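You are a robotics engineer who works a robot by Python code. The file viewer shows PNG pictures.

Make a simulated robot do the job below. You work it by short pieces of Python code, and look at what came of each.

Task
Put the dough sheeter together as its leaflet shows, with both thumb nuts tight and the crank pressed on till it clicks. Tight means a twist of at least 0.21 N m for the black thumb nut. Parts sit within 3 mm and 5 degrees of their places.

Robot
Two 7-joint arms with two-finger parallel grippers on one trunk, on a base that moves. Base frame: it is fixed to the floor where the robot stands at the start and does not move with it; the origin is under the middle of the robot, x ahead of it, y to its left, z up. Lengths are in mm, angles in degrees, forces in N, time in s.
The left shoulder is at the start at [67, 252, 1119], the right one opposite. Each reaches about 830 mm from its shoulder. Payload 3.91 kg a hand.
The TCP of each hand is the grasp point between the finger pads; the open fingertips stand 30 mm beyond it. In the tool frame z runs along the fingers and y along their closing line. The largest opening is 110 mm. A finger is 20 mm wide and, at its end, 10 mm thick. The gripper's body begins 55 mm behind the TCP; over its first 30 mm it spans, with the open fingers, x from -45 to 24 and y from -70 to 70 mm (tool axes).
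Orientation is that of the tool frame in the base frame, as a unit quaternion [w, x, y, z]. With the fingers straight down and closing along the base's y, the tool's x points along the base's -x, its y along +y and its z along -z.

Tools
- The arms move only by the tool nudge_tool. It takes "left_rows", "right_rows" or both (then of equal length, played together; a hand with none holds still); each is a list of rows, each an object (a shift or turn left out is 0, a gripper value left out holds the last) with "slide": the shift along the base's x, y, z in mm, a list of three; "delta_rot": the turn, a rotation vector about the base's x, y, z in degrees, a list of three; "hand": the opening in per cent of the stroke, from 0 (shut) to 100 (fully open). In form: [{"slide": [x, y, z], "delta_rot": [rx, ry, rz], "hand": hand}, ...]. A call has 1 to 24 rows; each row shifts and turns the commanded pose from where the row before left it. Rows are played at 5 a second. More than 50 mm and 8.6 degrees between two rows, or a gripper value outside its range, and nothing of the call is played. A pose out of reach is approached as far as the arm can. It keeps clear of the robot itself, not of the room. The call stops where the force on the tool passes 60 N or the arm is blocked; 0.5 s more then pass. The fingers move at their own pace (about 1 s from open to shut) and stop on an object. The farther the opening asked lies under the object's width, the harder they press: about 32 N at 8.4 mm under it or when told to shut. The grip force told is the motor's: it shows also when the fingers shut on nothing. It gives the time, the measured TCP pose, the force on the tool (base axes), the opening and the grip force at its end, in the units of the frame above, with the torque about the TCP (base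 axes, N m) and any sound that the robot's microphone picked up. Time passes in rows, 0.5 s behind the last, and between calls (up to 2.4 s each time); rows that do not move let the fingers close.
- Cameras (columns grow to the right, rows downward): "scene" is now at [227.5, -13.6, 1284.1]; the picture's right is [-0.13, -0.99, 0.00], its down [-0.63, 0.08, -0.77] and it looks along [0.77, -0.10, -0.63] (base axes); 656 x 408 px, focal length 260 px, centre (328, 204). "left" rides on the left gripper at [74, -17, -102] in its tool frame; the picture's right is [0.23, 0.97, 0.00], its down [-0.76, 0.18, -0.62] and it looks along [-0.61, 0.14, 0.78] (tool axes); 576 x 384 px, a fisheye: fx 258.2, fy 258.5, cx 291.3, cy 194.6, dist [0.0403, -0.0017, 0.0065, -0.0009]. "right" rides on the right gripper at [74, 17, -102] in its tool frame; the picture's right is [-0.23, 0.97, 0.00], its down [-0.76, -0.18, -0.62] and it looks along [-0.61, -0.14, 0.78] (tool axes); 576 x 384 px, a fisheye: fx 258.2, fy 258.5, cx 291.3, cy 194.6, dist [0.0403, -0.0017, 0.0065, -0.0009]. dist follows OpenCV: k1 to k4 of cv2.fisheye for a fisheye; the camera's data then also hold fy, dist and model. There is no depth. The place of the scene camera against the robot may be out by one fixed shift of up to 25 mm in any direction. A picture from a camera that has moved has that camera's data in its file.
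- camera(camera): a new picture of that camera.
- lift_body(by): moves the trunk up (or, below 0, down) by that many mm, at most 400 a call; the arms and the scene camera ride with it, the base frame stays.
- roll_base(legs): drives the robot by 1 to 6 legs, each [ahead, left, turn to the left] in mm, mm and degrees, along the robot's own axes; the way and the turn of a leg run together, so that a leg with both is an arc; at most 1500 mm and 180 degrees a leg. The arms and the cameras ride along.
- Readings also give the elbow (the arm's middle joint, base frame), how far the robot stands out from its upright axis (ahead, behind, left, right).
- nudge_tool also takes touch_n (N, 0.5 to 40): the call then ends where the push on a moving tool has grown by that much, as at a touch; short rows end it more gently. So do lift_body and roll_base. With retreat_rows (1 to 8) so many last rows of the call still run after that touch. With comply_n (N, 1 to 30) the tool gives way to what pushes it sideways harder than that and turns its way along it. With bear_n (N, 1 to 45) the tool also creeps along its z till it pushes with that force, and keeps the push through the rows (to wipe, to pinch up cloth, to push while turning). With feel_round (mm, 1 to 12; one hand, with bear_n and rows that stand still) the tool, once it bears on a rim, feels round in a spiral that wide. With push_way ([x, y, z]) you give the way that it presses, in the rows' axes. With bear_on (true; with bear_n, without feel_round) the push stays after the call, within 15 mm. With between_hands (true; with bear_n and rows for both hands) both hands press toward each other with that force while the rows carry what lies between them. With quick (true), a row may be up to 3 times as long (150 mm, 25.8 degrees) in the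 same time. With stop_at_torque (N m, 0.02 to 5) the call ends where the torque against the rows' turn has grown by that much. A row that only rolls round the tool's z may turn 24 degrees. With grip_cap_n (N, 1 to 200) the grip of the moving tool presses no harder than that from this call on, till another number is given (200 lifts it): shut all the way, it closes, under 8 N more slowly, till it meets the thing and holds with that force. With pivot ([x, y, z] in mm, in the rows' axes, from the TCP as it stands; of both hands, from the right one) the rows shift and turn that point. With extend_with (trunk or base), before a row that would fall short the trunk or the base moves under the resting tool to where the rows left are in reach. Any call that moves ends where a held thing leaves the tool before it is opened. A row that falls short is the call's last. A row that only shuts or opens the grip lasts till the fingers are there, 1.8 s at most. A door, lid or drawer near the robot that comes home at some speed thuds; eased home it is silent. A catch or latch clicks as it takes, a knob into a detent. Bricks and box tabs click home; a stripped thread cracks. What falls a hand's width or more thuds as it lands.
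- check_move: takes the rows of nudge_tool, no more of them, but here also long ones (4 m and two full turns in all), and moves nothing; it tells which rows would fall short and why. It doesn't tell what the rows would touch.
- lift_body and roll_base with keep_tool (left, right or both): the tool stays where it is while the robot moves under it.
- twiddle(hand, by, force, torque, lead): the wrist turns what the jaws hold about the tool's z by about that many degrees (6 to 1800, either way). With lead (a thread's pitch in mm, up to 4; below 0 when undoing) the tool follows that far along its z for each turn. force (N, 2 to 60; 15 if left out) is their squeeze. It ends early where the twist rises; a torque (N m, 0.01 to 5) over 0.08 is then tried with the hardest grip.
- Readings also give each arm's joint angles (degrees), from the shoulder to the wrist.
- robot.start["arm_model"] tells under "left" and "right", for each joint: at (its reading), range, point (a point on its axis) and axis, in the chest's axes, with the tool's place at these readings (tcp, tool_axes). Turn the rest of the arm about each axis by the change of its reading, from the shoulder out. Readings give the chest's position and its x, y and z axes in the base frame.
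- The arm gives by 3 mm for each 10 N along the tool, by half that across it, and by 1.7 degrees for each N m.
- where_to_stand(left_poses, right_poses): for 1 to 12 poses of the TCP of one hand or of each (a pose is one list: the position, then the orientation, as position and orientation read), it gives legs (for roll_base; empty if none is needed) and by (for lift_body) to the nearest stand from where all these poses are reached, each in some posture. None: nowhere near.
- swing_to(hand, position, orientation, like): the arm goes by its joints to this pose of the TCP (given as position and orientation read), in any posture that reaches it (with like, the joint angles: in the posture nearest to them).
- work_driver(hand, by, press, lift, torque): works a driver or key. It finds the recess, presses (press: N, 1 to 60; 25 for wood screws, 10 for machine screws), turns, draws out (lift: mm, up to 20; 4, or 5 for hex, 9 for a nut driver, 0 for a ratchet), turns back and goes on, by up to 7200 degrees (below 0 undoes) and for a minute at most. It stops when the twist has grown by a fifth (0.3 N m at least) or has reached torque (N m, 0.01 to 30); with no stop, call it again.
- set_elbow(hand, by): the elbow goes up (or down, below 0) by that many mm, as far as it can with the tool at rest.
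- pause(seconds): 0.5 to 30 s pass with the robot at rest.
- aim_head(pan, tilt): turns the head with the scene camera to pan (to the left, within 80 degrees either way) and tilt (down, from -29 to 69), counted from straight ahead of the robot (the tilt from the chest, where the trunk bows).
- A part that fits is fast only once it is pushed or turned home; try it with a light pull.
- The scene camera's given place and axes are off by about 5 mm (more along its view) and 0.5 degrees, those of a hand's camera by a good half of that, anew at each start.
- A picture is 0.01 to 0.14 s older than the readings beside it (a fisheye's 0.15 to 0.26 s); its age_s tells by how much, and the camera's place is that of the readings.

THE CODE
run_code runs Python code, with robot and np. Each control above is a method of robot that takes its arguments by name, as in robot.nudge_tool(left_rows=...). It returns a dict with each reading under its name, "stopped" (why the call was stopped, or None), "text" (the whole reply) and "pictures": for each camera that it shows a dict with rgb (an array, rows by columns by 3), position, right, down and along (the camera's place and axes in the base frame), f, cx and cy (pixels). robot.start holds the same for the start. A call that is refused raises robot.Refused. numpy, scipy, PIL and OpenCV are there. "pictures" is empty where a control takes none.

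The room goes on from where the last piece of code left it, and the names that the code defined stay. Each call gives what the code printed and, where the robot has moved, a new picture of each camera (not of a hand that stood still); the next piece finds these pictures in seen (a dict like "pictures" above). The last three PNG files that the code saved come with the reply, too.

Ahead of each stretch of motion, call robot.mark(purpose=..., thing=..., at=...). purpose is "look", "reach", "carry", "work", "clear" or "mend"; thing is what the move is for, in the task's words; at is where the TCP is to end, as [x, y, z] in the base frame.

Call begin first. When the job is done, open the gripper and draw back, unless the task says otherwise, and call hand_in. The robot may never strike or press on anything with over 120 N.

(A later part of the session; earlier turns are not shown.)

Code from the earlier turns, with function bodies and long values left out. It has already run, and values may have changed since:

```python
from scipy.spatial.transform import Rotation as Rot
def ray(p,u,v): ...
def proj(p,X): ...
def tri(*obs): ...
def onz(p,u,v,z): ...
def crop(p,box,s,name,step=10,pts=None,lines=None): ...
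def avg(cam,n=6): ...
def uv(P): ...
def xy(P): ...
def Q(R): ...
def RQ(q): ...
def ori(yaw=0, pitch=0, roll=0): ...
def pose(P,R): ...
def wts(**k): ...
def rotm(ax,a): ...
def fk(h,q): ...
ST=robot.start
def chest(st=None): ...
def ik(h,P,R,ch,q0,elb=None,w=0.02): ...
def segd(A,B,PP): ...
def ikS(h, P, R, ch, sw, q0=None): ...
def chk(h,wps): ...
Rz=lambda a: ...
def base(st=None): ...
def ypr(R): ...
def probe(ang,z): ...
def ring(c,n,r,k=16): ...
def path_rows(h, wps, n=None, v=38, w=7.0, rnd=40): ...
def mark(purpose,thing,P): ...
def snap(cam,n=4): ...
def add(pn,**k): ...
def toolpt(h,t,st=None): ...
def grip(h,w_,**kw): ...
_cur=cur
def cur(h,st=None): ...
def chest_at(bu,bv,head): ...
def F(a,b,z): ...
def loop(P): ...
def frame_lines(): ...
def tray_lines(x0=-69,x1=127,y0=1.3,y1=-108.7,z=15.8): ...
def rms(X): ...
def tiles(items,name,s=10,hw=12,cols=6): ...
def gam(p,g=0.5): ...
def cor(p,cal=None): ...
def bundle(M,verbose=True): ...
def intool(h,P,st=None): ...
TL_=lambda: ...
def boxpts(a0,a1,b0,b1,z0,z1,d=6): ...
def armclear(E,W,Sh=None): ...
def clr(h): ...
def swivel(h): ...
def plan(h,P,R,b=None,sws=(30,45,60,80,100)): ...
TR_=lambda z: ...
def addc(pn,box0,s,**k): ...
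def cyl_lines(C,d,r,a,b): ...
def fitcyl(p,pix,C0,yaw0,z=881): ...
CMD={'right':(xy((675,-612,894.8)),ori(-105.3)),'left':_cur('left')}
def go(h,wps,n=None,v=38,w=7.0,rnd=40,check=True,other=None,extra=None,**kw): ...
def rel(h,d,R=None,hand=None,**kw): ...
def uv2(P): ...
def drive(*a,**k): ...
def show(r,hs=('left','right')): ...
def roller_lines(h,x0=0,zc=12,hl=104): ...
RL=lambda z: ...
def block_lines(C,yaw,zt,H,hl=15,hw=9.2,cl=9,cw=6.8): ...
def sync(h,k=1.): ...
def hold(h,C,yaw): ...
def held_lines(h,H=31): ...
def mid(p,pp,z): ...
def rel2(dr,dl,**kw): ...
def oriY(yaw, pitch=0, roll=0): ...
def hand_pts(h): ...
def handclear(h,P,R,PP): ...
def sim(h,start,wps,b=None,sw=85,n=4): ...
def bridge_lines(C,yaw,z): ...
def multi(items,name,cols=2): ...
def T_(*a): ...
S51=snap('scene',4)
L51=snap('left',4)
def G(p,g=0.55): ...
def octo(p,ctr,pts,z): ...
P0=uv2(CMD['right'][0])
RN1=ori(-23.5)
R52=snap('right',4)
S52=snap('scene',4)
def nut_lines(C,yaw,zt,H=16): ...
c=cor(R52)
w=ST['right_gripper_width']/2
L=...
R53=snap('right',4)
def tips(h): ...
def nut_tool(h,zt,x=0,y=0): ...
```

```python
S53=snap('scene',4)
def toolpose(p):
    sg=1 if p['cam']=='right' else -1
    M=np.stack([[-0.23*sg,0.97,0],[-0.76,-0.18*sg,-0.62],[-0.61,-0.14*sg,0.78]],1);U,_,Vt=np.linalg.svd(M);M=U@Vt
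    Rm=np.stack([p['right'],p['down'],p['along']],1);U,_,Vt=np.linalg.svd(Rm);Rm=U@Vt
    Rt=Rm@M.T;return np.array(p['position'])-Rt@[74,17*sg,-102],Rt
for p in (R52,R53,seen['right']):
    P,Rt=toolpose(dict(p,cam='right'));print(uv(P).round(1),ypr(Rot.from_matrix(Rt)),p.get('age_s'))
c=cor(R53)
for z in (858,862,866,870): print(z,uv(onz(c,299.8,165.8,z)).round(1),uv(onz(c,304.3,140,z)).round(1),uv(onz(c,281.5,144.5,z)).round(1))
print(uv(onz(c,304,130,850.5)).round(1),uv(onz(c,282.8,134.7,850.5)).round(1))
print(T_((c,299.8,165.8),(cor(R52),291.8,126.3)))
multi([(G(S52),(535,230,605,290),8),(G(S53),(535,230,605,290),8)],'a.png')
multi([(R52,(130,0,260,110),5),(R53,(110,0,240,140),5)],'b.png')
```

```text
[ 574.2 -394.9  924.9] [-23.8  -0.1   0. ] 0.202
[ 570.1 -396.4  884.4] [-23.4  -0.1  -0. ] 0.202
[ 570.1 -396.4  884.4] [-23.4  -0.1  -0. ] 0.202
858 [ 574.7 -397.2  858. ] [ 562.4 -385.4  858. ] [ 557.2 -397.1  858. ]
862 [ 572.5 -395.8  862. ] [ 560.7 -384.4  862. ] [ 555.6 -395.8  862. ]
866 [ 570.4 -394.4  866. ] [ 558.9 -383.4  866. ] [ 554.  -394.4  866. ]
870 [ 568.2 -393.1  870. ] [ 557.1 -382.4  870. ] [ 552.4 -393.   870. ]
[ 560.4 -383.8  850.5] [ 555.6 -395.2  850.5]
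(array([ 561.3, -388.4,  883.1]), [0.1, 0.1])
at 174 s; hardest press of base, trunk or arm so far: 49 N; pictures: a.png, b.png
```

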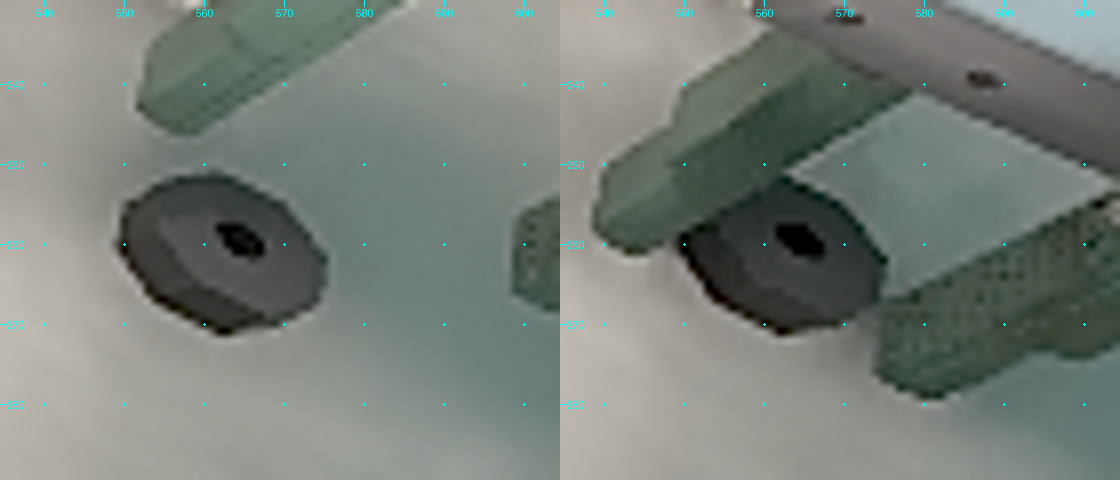

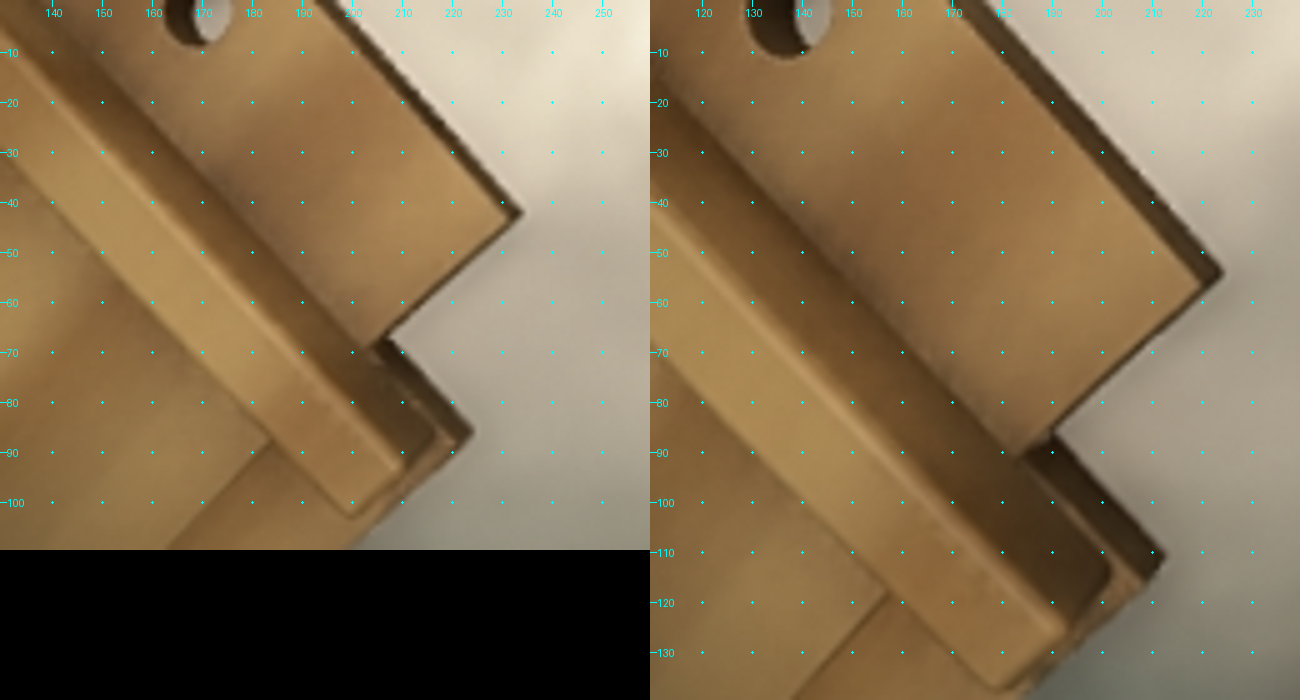

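```python
for a,b in (((234.3,42),(224.5,54)),((224.5,85.8),(213,110.7)),((206.7,66.3),(190,85.3))):
    print(uv(onz(cor(R52),*a,850.5)).round(1),uv(onz(cor(R53),*b,850.5)).round(1),T_((cor(R52),*a),(cor(R53),*b)))
for p in (R52,R53):
    P,Rt=toolpose(p);print('---')
    c=cor(p)
    def ont(px,py,zt):
        X_=onz(c,px,py,850);o=Rt.T@(c['position']-P);d=Rt.T@(X_-c['position']);return (o+d*(zt-o[2])/d[2]).round(1)
    if p is R52: print(ont(244.5,147.5,30),ont(255,173.5,30),ont(337,128.3,30),'nut',ont(291.8,126.3,62.5))
    else: print(ont(252.5,146,30),ont(263,172,30),ont(328.3,130.3,30),'nut',ont(299.8,165.8,21),ont(299.8,165.8,18), 'width',ont(271,161.5,21),ont(328.7,170,21),ont(276,180,21),ont(324,151,21))
P,Rt=toolpose(R52);c=cor(R52);print(ont(269,123,62.5),ont(314.3,129,62.5))
```

```text
[ 501.1 -389.2  850.5] [ 500.6 -390.3  850.5] (array([ 501.6, -386.1,  865.4]), [0.4, 0.4])
[ 519.3 -414.5  850.5] [ 519.5 -416.8  850.5] (array([ 518.2, -408.5,  867.6]), [0.3, 0.3])
[ 500.9 -414.5  850.5] [ 500.3 -416.3  850.5] (array([ 501.4, -409. ,  866. ]), [0.4, 0.4])
---
[ 13.1 -27.6  30. ] [ -5.8 -27.3  30. ] [12.8 26.1 30. ] nut [ 5.4 -1.3 62.5]
---
[ 12.8 -22.8  30. ] [ -5.9 -22.1  30. ] [12.6 21.1 30. ] nut [-1.1  1.6 21. ] [ 0.7  1.9 18. ] width [  5.4 -13.3  21. ] [-7.6 17.1 21. ] [ -7.5 -13.9  21. ] [ 5.2 16.4 21. ]
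[ 11.5 -15.7  62.5] [ 0.  13.4 62.5]
at 174 s; hardest press of base, trunk or arm so far: 49 N; pictures: none, as the robot has not moved
```

```python
d=RN1.apply([-3.8,2.0,0])
r=robot.nudge_tool(right_rows=[{'slide':[float(a) for a in d]},{'hand':0}]);show(r,('right',))
CMD['right']=(CMD['right'][0]+d,CMD['right'][1])
R54=snap('right',4)
def ontool(p,px,py,zt):
    P,Rt=toolpose(p);c=cor(p);X_=onz(c,px,py,c['position'][2]-100);o=Rt.T@(c['position']-P);d=Rt.T@(X_-c['position']);return (o+d*(zt-o[2])/d[2]-[3.4,-0.8,0]).round(1)
def tpt(p,t):
    P,Rt=toolpose(p);return P+Rt@(np.array(t,float)+[3.4,-0.8,0])
def nut_tool(p,zt,x=0,y=0,H=11.5):
    P=lambda r_,a,z=zt:tpt(p,(x+r_*np.cos(np.radians(a)),y+r_*np.sin(np.radians(a)),z))
    return loop([P(16,22.5+45*k) for k in range(8)])+loop([P(4.3,30*k) for k in range(12)])+[(P(16,-22.5,zt+H),P(16,22.5,zt+H))]
crop(G(R54),(220,100,380,220),6,'a.png',10,lines=nut_tool(R54,21))
```

```text
t 174.9 stopped: None base [ 99.5 -61.3  -0.5] trunk 124.0
  right [ 572.6 -395.5  882.6] ypr [-23.5   0.    0.1] F [ 0.7 -0.6  0.7] T [ 0.01  0.02 -0.04] w 28.9 g 32.6 q [ 119   62 -101  109  -93   80 -110] elb [ 343. -594. 1125.]
at 175 s; hardest press of base, trunk or arm so far: 49 N; pictures: scene, right, a.png
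```

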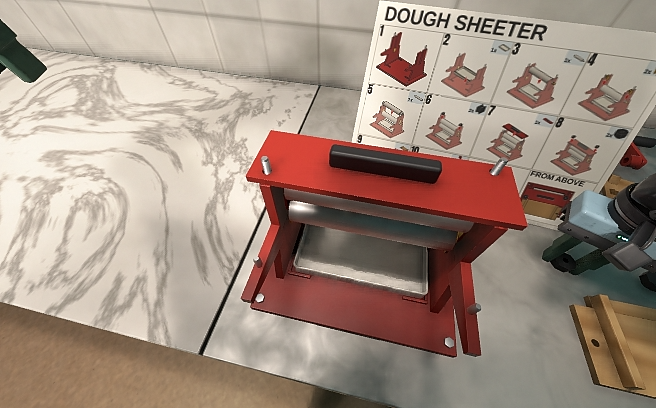

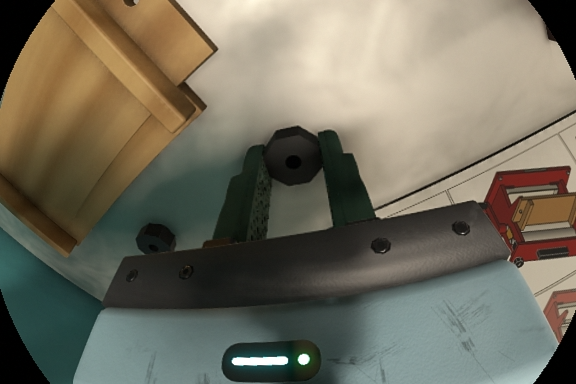

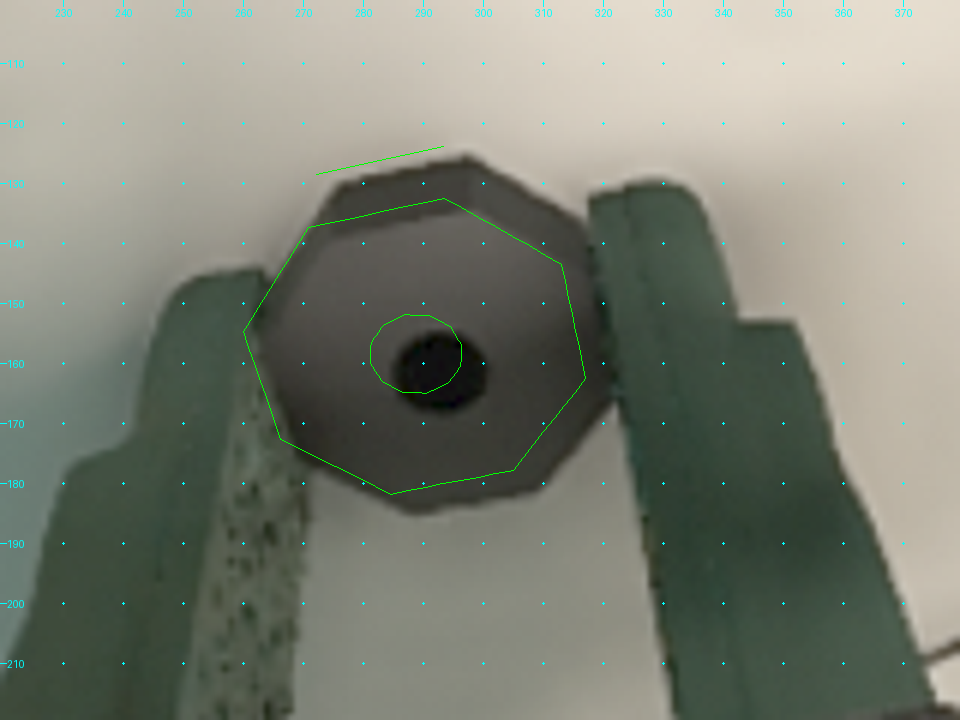

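```python
mark('carry','thumb nut',(493,46,1103))
r=go('right',[((572,-392,940),RN1,None),((560,-350,1130),None,None),((520,-150,1150),None,None),((493,46,1145),None,None),((492.5,46.2,1113),None,None)],v=36,rnd=30)
print(clr('right'))
S55=snap('scene',4);L55=snap('left',4);R55=snap('right',4)
multi([(G(S55,0.7),(230,115,300,185),8),(G(L55,0.7),(10,45,80,115),8)],'a.png')
crop(G(R55),(220,90,380,220),6,'b.png',10)
```

```text
t 179.5 stopped: None base [ 99.6 -61.4  -0.5] trunk 124.0
  right [ 491.9   45.  1113.5] ypr [-23.5   0.    0.1] F [-0.2 -1.2 -0.6] T [0.01 0.02 0.  ] w 29.0 g 31.9 q [145  -4 -88  84 -63  92 -68] elb [ 457. -260. 1277.]
{'frame': 152, 'leaf': 302, 'wall': 417}
at 180 s; hardest press of base, trunk or arm so far: 49 N; pictures: scene, right, a.png, b.png
```

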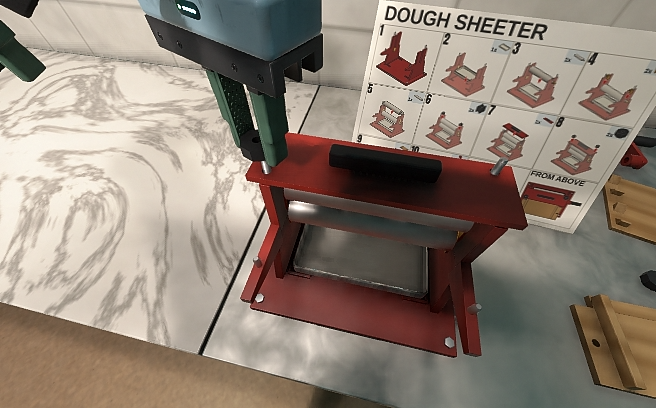

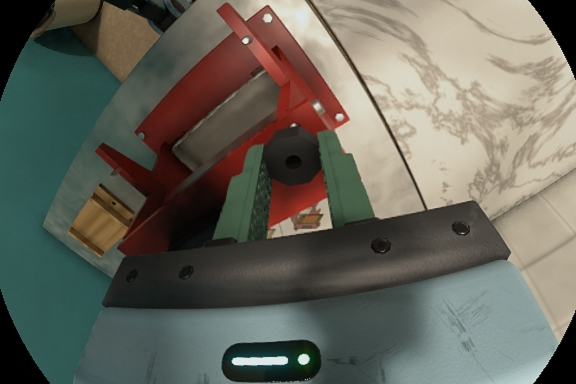

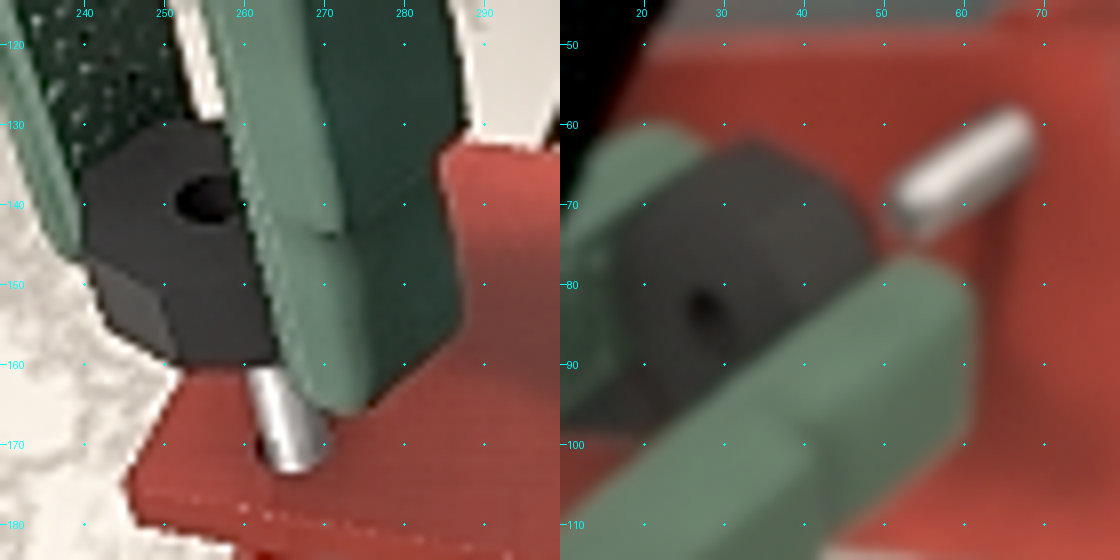

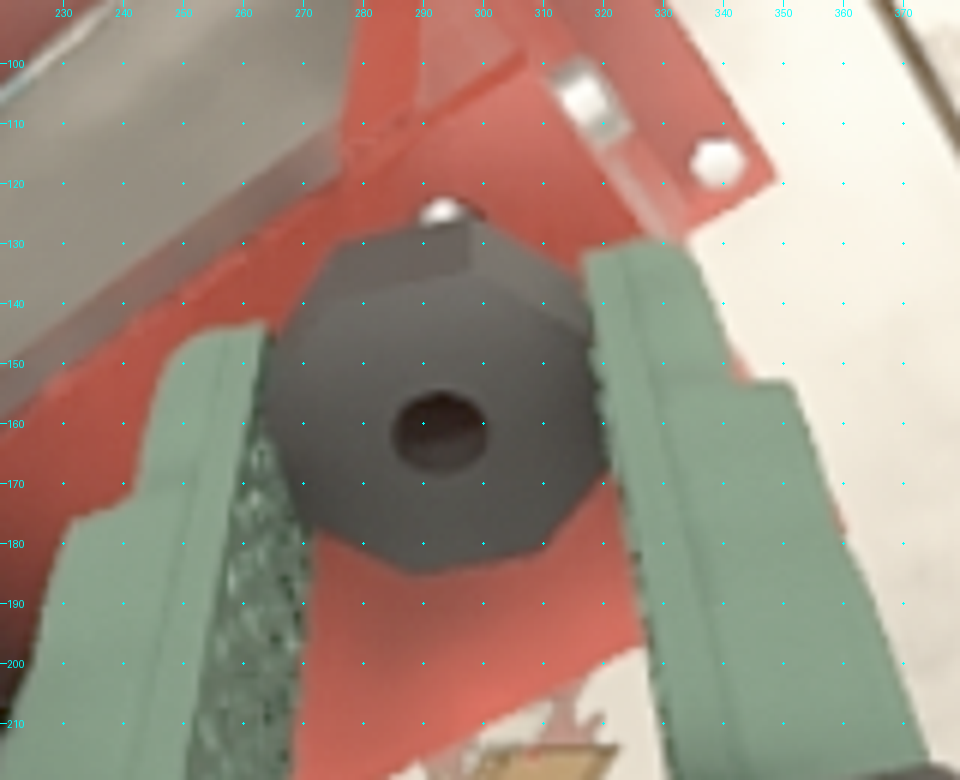

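```python
print('nut hole',T_((cor(S55),256.2,139.6),(cor(L55),27.7,84.2)))
print('nut hole3',T_((cor(S55),256.2,139.6),(cor(L55),27.7,84.2),(cor(R55),293,161.3)))
print('stud top',T_((cor(S51),264.2,157.5),(cor(L55),53.6,71)))
print('stud base',T_((cor(S55),266.3,170.7),(cor(L55),66,61.5)))
print('stud base3',T_((cor(S55),266.3,170.7),(cor(L55),66,61.5),(cor(R55),294,127.5)))
print(ontool(R55,294,127.5,57.5),ontool(R55,293,161.3,20))
```

```text
nut hole (array([ 489. ,   44.5, 1101.8]), [1.7, 1.7])
nut hole3 (array([ 487.9,   45.7, 1101.3]), [1.2, 3.0, 2.8])
stud top (array([ 494.3,   45.6, 1072.2]), [0.5, 0.5])
stud base (array([ 493.1,   46.2, 1054.5]), [0.7, 0.7])
stud base3 (array([ 491.1,   46.7, 1054.6]), [2.4, 1.2, 3.3])
[ 2.9  1.3 57.5] [-0.3 -0.4 20. ]
at 180 s; hardest press of base, trunk or arm so far: 49 N; pictures: none, as the robot has not moved
```

```python
def nut_t(h,zt,x=0,y=0,H=11.5):
    P=lambda r_,a,z=zt:toolpt(h,(x+r_*np.cos(np.radians(a)),y+r_*np.sin(np.radians(a)),z))
    return loop([P(16,22.5+45*k) for k in range(8)])+loop([P(4.3,30*k) for k in range(12)])+[(P(16,22.5+45*k),P(16,22.5+45*k,zt+H)) for k in range(8)]
L=tips('right')+nut_t('right',20)+[(xy((493.5,45.8,1055)),xy((493.5,45.8,1073)))]
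crop(G(S55,0.7),(225,110,305,190),11,'a.png',10,lines=L)
crop(G(L55,0.7),(0,40,80,120),11,'b.png',10,lines=L)
print(uv(S55['position']),uv(S51['position']),uv(L55['position']),uv(L51['position']))
```

```text
[ 306.8  -44.  1266.3] [ 306.4  -44.1 1266.5] [ 397.   250.1 1249.3] [ 396.6  250.1 1249.4]
at 180 s; hardest press of base, trunk or arm so far: 49 N; pictures: a.png, b.png
```

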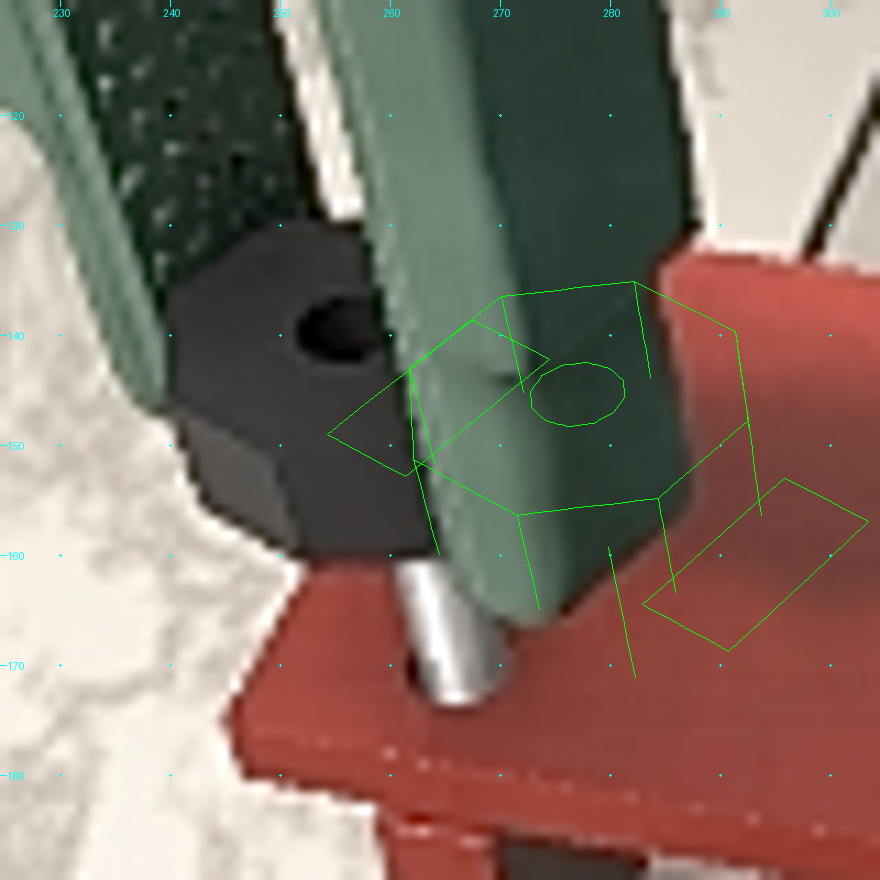

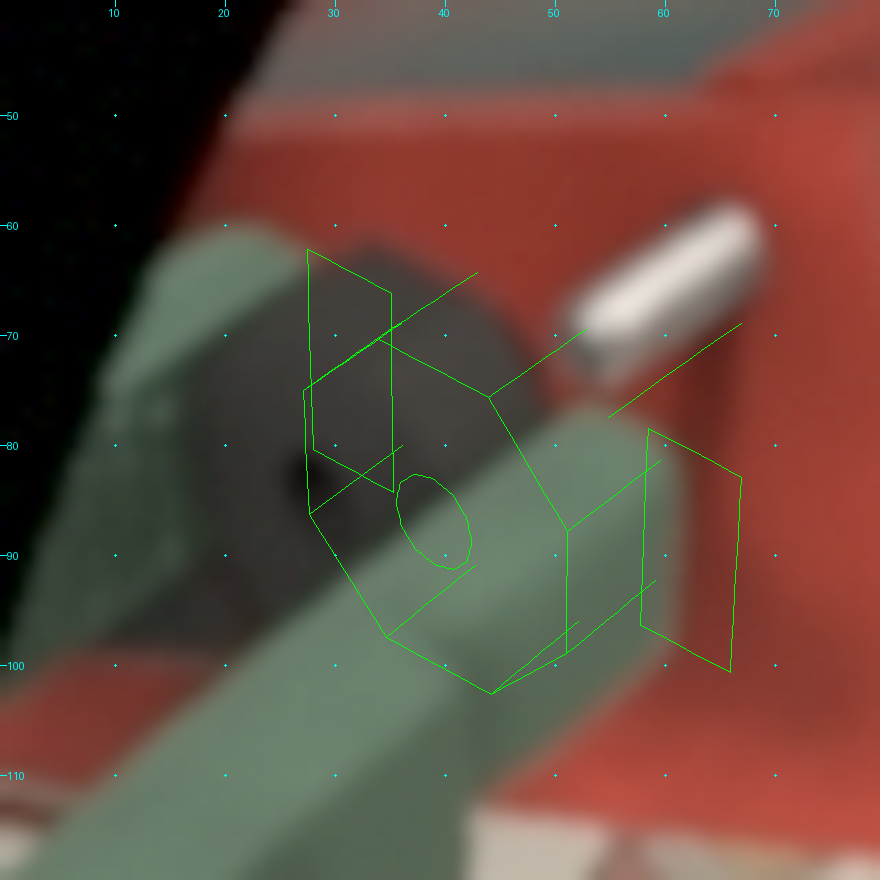

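```python
def GC(p,g=0.6): return cor(G(p,g))
crop(GC(S55,0.7),(225,110,305,190),11,'a.png',10,lines=L)
crop(GC(L55,0.7),(0,40,80,120),11,'b.png',10,lines=L)
crop(GC(R55),(220,90,380,220),6,'c.png',10,lines=L+loop([xy((493.5+4*np.cos(t),45.8+4*np.sin(t),1055)) for t in np.arange(12)*np.pi/6]))
```

```text
at 180 s; hardest press of base, trunk or arm so far: 49 N; pictures: a.png, b.png, c.png
```

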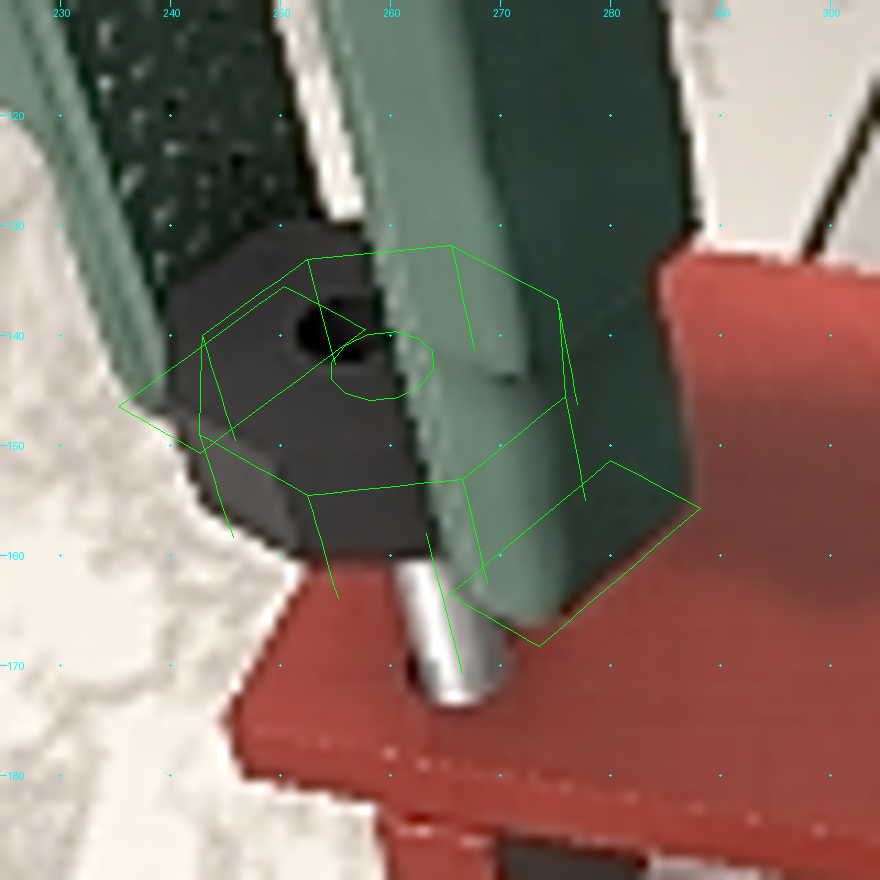

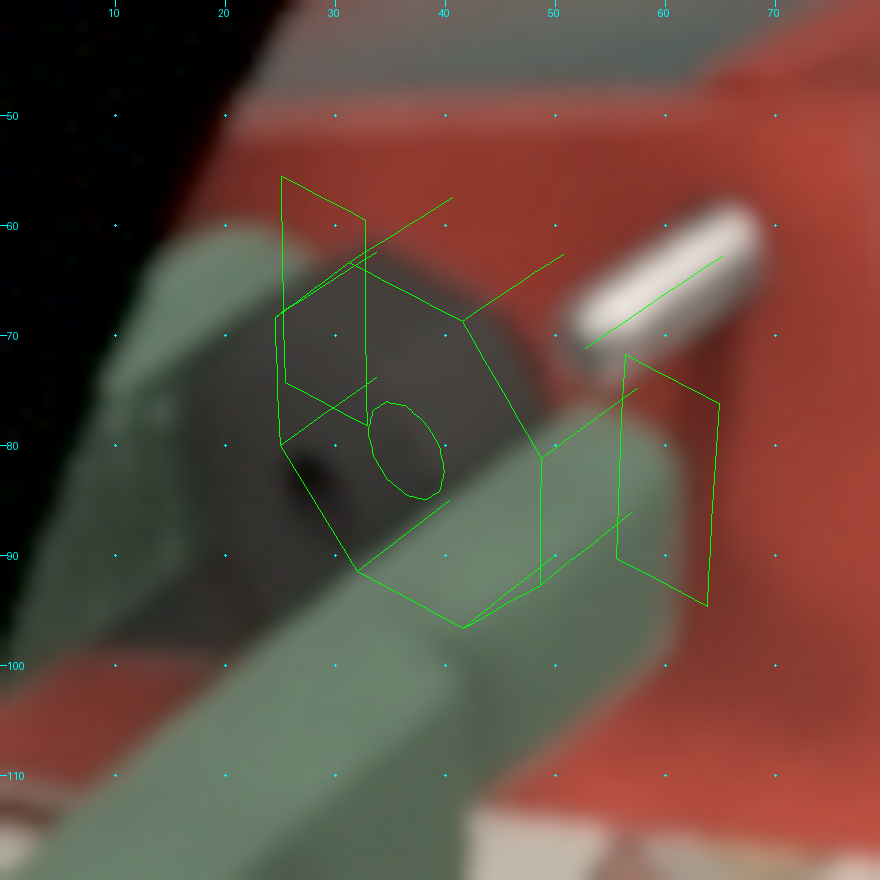

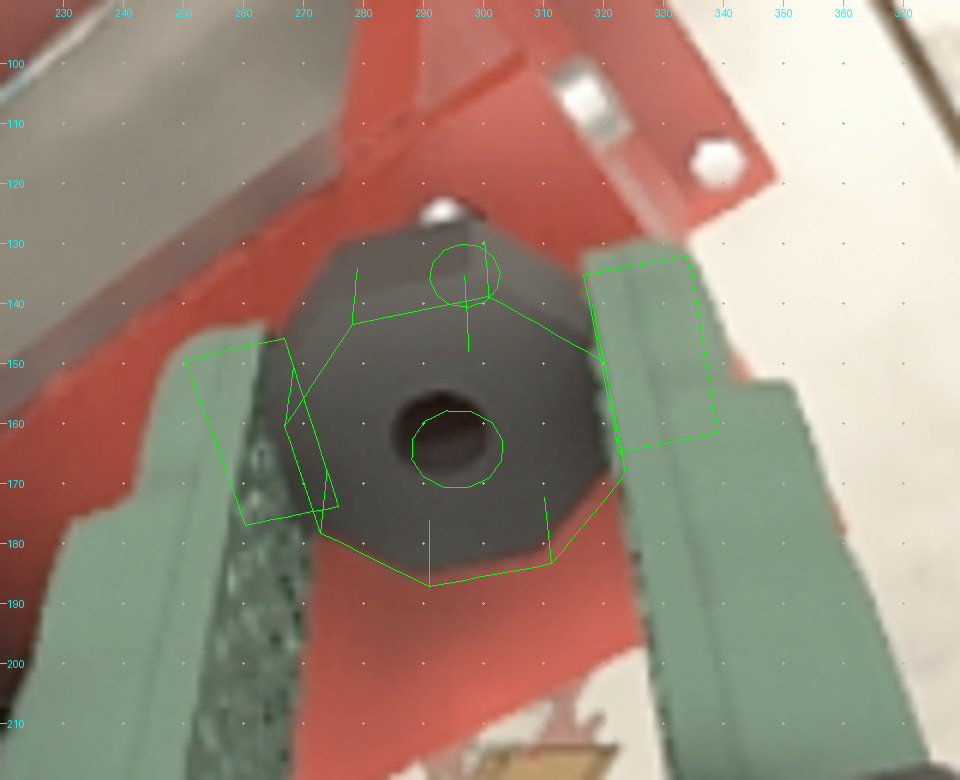

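```python
P0=uv2(CMD['right'][0]);print(P0)
r=go('right',[(P0+[3.5,-0.6,-4],None,None),(P0+[3.5,-0.6,-32],None,None)],v=3,rnd=1,touch_n=5)
S56=snap('scene',4);L56=snap('left',4);R56=snap('right',4)
multi([(G(S56,0.7),(230,125,300,195),8),(G(L56,0.7),(20,35,90,105),8)],'a.png')
crop(G(R56),(220,90,380,220),6,'b.png',10)
```

```text
[ 492.5   46.2 1113. ]
t 181.9 stopped: stopped in row 10 (right hand): the force on the tool changed by as much as was asked; the commanded pose now lies on the row's line, as far along as the tool got base [ 99.5 -61.3  -0.5] trunk 125.0
  right [ 495.1   45.1 1093.2] ypr [-23.5  -0.1   0. ] F [-2.2 -2.  -0.1] T [-0.04  0.05  0.01] w 29.0 g 32.4 q [144  -4 -91  85 -64  90 -68] elb [ 462. -263. 1271.]
at 182 s; hardest press of base, trunk or arm so far: 49 N; pictures: scene, right, a.png, b.png
```

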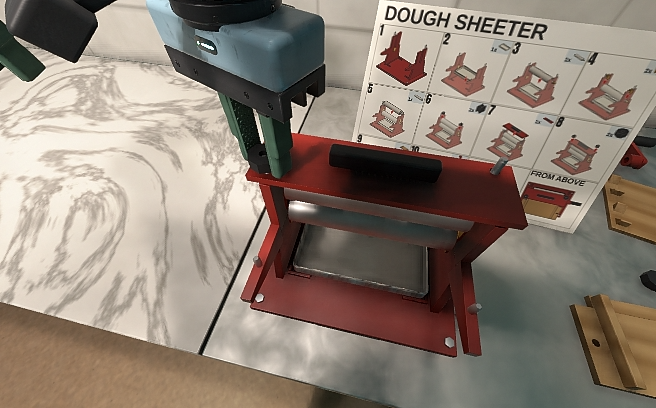

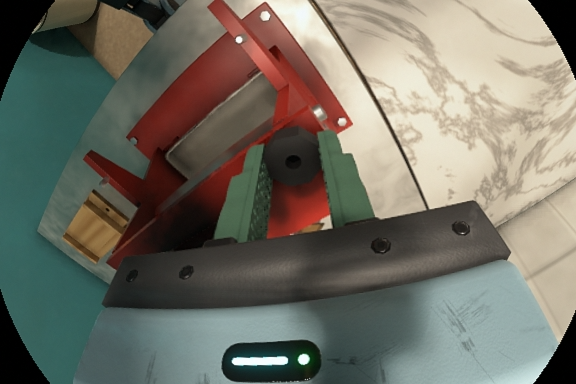

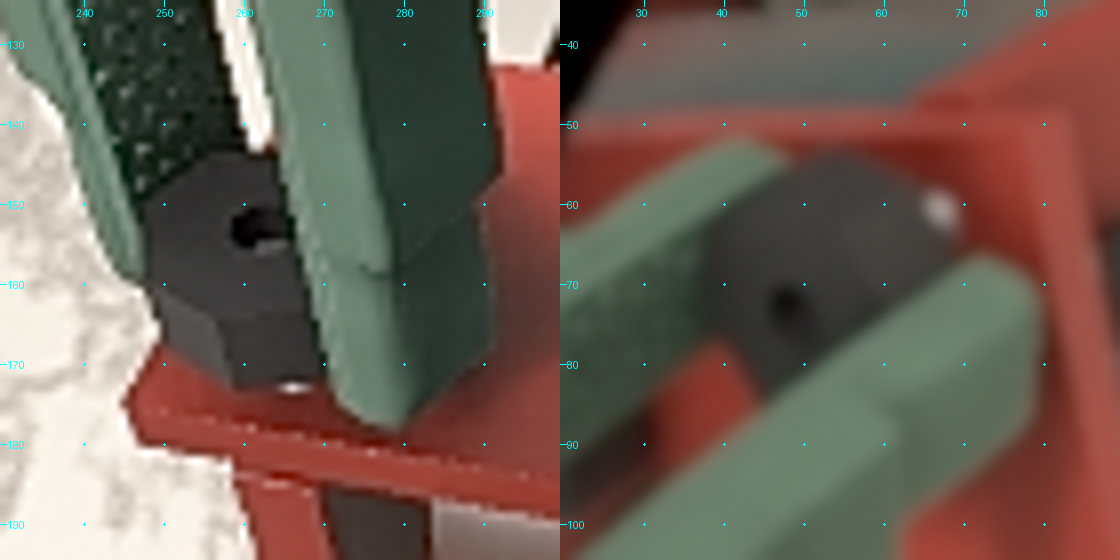

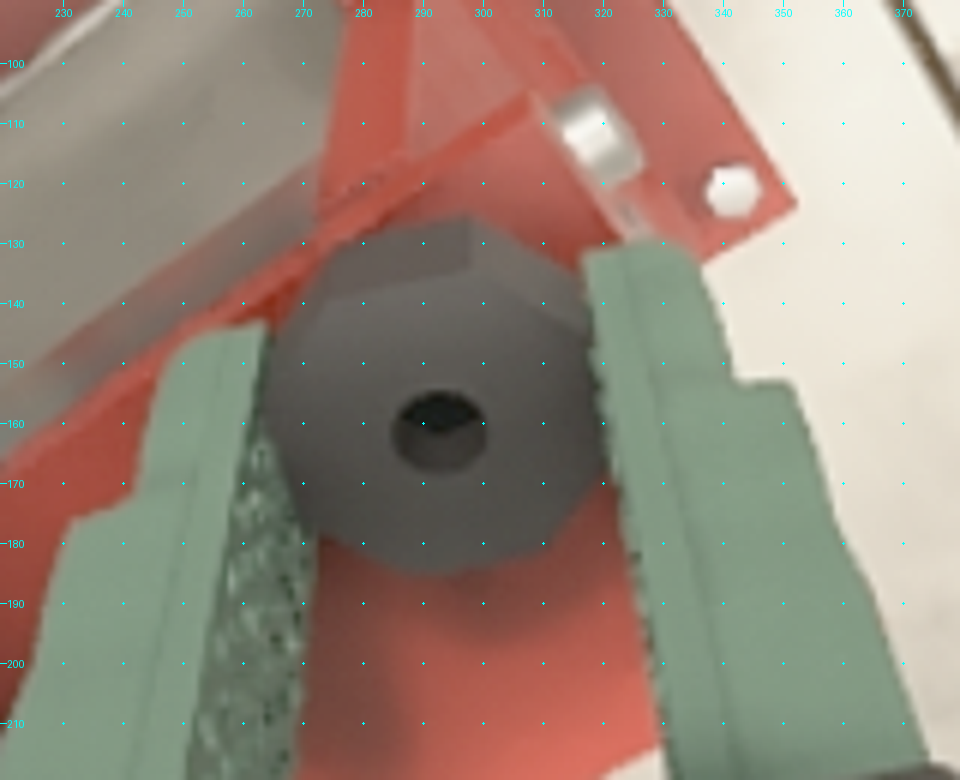

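```python
mark('work','thumb nut',(495,45,1085))
zax=CMD['right'][1].apply([0,0,1.])
rows=[{'delta_rot':[float(a) for a in zax*15]} for i in range(15)]
rows[0]['slide']=[-0.3,-0.3,0]
print(robot.check_move(right_rows=rows)['text'])
r=robot.nudge_tool(right_rows=rows,bear_n=5,stop_at_torque=0.15);show(r,('right',));CMD['right']=_cur('right')
print(r['text'][-600:])
S57=snap('scene',4);L57=snap('left',4);R57=snap('right',4)
multi([(G(S57,0.7),(230,125,300,195),8),(G(L57,0.7),(20,35,90,105),8)],'a.png')
crop(G(R57),(220,90,380,220),6,'b.png',10)
```

```text
every row is in reach
t 184.7 stopped: stopped in row 12 (right hand): the arm was blocked (arm near the robot's body); the commanded pose is now the measured one base [ 99.6 -61.4  -0.5] trunk 125.0
  right [ 491.    45.4 1092. ] ypr [-170.8   -0.6   -0.1] F [-4.8 -1.9  2.4] T [-0.01  0.04  0.01] w 29.0 g 31.6 q [ 160   -7 -108   85  -44   76   69] elb [ 416. -246. 1338.]
  !! stops so far: 1
5.2, -44.2, 75.8, 69.4]
right_elbow: [476.9, -77.7, 1337.5]
right joints allow a turn about the tool's z of: [0.0, -250.0]
trunk travel left (down, up): [-390.0, 125.0]
robot x, y, heading: [115.1, -21.0, 20.8]
stands out: [493.0, 295.0, 622.0, 313.0]
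chest position: [158.9, -4.1, 1134.2]
chest axes: [[0.8276, 0.3148, -0.4648], [-0.3555, 0.9347, 0.0001], [0.4344, 0.1651, 0.8854]]
head pan, tilt: [11.9, 53.7]
hardest press of base, trunk or arm so far: 49 N
stops so far: 1
stopped in row 12 (right hand): the arm was blocked (arm near the robot's body); the commanded pose is now the measured one
at 185 s; hardest press of base, trunk or arm so far: 49 N; pictures: scene, right, a.png, b.png
```

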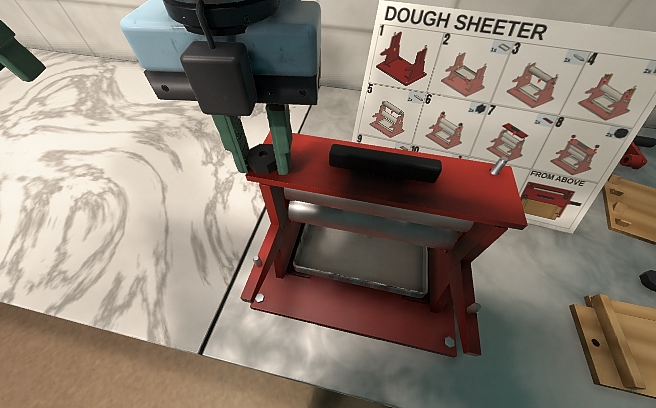

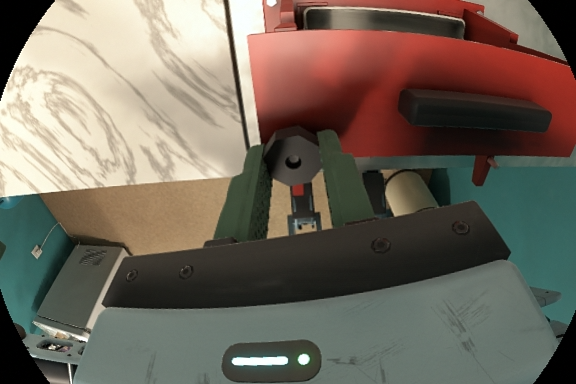

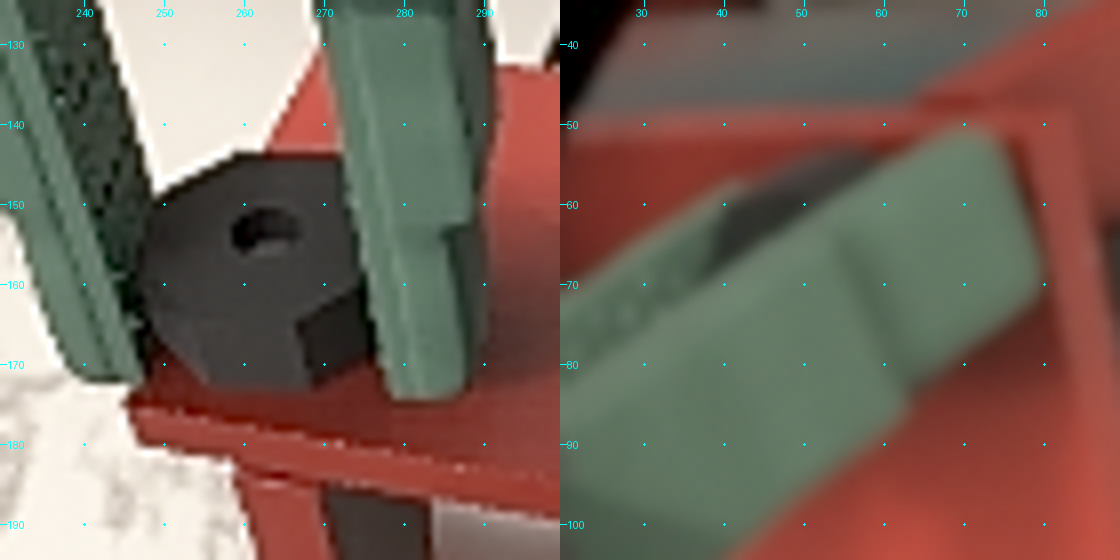

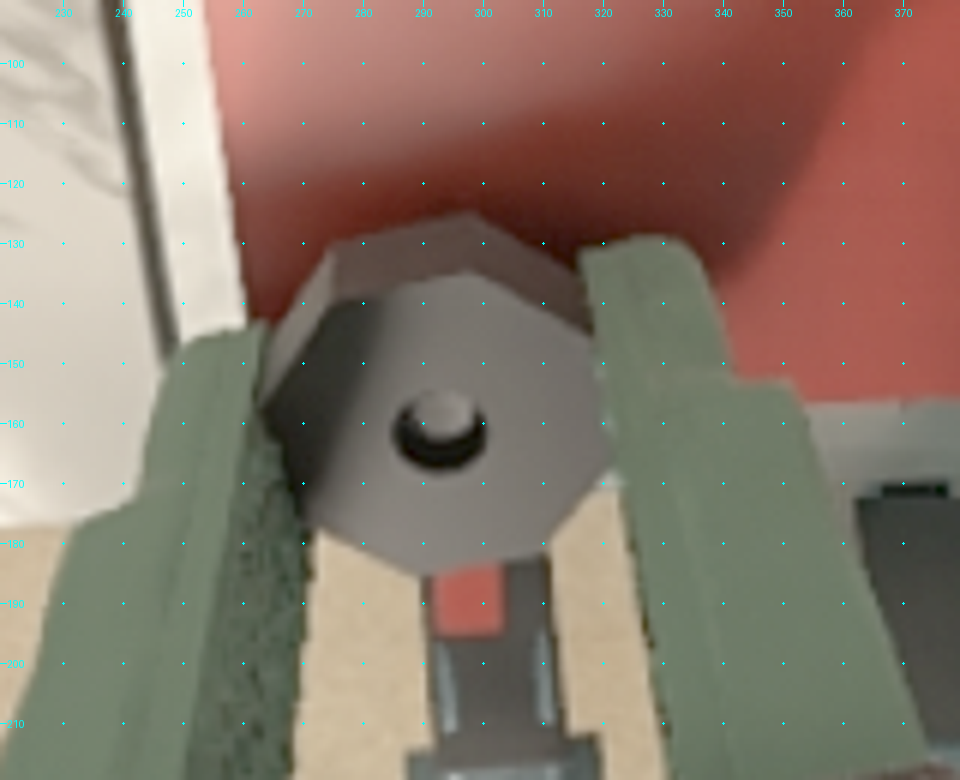

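```python
multi([(G(S56,0.5),(250,142,276,176),20,5),(G(S57,0.5),(250,142,276,176),20,5)],'a.png')
multi([(G(R56,0.5),(280,148,306,174),20,5),(G(R57,0.5),(280,148,306,174),20,5)],'b.png')
for p in (S56,S57): print(np.array(p['rgb'])[147:178,261:264].mean((1,2)).round().astype(int))
for p in (R56,R57): print(np.array(p['rgb'])[151:172,291:295].mean((1,2)).round().astype(int))
for z in (1048,1055,1067,1073,1079): print(z,np.round(proj(cor(S57),xy((493.4,45.6,z))),1))
print(r['text'])
```

```text
[26 25 27 23  5  8  6  1 30 44 28 31 31 31 32 34 34 30 29 30 30 29 30 29
 30 28 33 42 41 41 35]
[30 29 29 34  9  7  8  3 21 45 34 34 33 33 33 33 35 34 35 34 35 35 34 34
 34 34 37 34 35 34 30]
[38 38 38 40 13  4  4  4  5  5  4 10 15 16 17 17 16 20 28 31 31]
[64 64 65 65 63 67 68 64 65 67 63 39 13  2  3  2  2 24 56 76 74]
1048 [[268.2 175.1]]
1055 [[267.  170.5]]
1067 [[264.9 162.1]]
1073 [[263.8 157.7]]
1079 [[262.6 153.1]]
t: 184.7
left_position: [358.7, 424.8, 1161.5]
left_orientation: [0.086, -0.184, 0.979, 0.015]
left_wrist_force: [-0.3, 1.0, -1.4]
left_ft_torque: [-0.03, -0.03, -0.04]
left_gripper_width: 29.6
left_gripper_force: 0.1
left_joint angles: [144.5, 68.5, -77.1, 120.3, -69.2, 111.0, -123.3]
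left_elbow: [103.2, 561.8, 1198.3]
right_position: [441.0, 220.7, 1092.0]
right_orientation: [0.001, 0.965, 0.263, -0.005]
right_wrist_force: [-3.8, -3.5, 2.4]
right_ft_torque: [-0.02, 0.03, 0.01]
right_gripper_width: 29.0
right_gripper_force: 31.6
right_joint angles: [159.8, -6.9, -107.9, 85.2, -44.2, 75.8, 69.4]
right_elbow: [476.9, -77.7, 1337.5]
right joints allow a turn about the tool's z of: [0.0, -250.0]
trunk travel left (down, up): [-390.0, 125.0]
robot x, y, heading: [115.1, -21.0, 20.8]
stands out: [493.0, 295.0, 622.0, 313.0]
chest position: [158.9, -4.1, 1134.2]
chest axes: [[0.8276, 0.3148, -0.4648], [-0.3555, 0.9347, 0.0001], [0.4344, 0.1651, 0.8854]]
head pan, tilt: [11.9, 53.7]
hardest press of base, trunk or arm so far: 49 N
stops so far: 1
stopped in row 12 (right hand): the arm was blocked (arm near the robot's body); the commanded pose is now the measured one
at 185 s; hardest press of base, trunk or arm so far: 49 N; pictures: a.png, b.png
```

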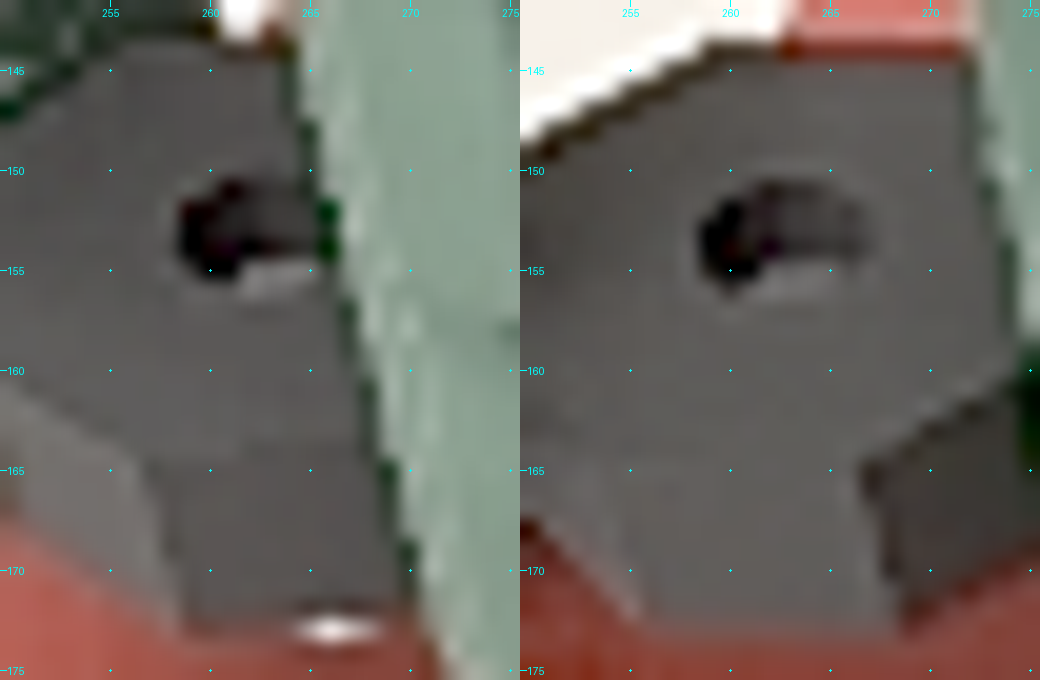

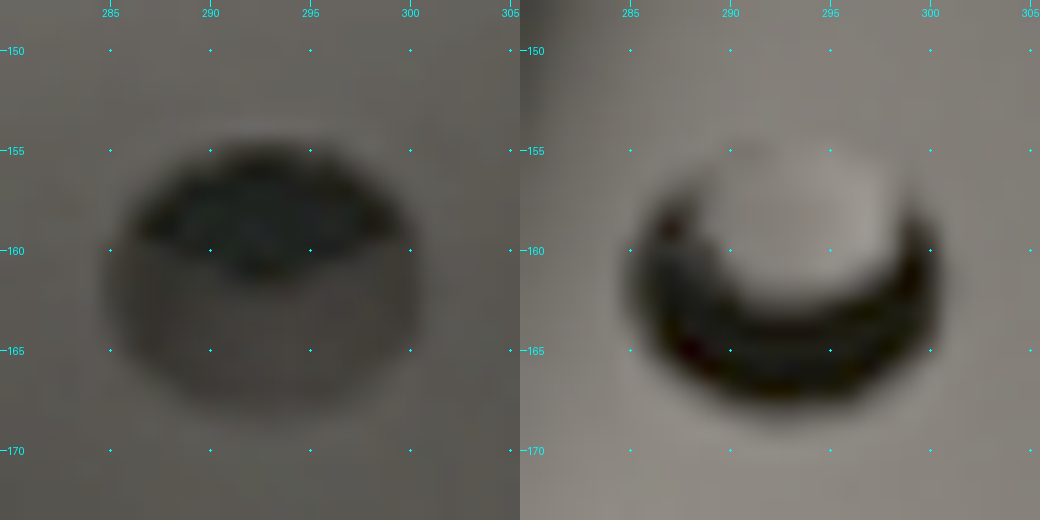

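```python
print(swivel('right'))
def headgap(P,R,b,sw):
    ch=chest_at(*b);q,d,E,W=ikS('right',xy(P),R,ch,sw);E,W=uv(E),uv(W);a=np.radians(b[2])
    H=np.array([b[0]+170*np.cos(a),b[1]+170*np.sin(a),1300]);t=np.clip((H-W)@(E-W)/np.sum((E-W)**2),0,1)
    return round(np.linalg.norm(W+t*(E-W)-H)),round(d),q.round().astype(int).tolist()
for b in ((99.6,-61.4,-0.5),(50,-61,0),(40,-61,0),(50,-20,0),(30,-20,0)):
    print(b,[headgap((493,46,1094),ori(-171),b,sw) for sw in (70,40,20)])
print([headgap((543,-187,1094),ori(-171),(45,-61,0),sw) for sw in (70,40,20)])
```

```text
46
(99.6, -61.4, -0.5) [(210, 514, [144, -4, -91, 85, -63, 90, 79]), (179, 514, [163, -8, -112, 85, -40, 73, 66]), (149, 514, [175, -14, -125, 85, -21, 66, 53])]
(50, -61, 0) [(237, 545, [143, -5, -93, 75, -64, 91, 71]), (201, 545, [160, -10, -116, 75, -39, 76, 59]), (168, 545, [170, -16, -130, 75, -20, 70, 48])]
(40, -61, 0) [(241, 552, [143, -6, -94, 72, -64, 92, 69]), (204, 552, [159, -10, -116, 72, -39, 77, 58]), (170, 552, [169, -17, -131, 72, -20, 71, 47])]
(50, -20, 0) [(248, 519, [144, 2, -94, 83, -63, 90, 71]), (217, 519, [162, -3, -117, 83, -40, 74, 58]), (185, 519, [173, -11, -132, 83, -21, 67, 46])]
(30, -20, 0) [(258, 534, [143, 1, -95, 79, -64, 91, 68]), (225, 534, [161, -5, -119, 79, -39, 75, 55]), (191, 534, [171, -12, -133, 79, -21, 69, 44])]
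[(344, 478, [149, 28, -106, 95, -62, 88, 53]), (319, 478, [169, 18, -135, 95, -40, 70, 38]), (285, 478, [178, 6, -151, 95, -21, 63, 24])]
at 185 s; hardest press of base, trunk or arm so far: 49 N; pictures: none, as the robot has not moved
```

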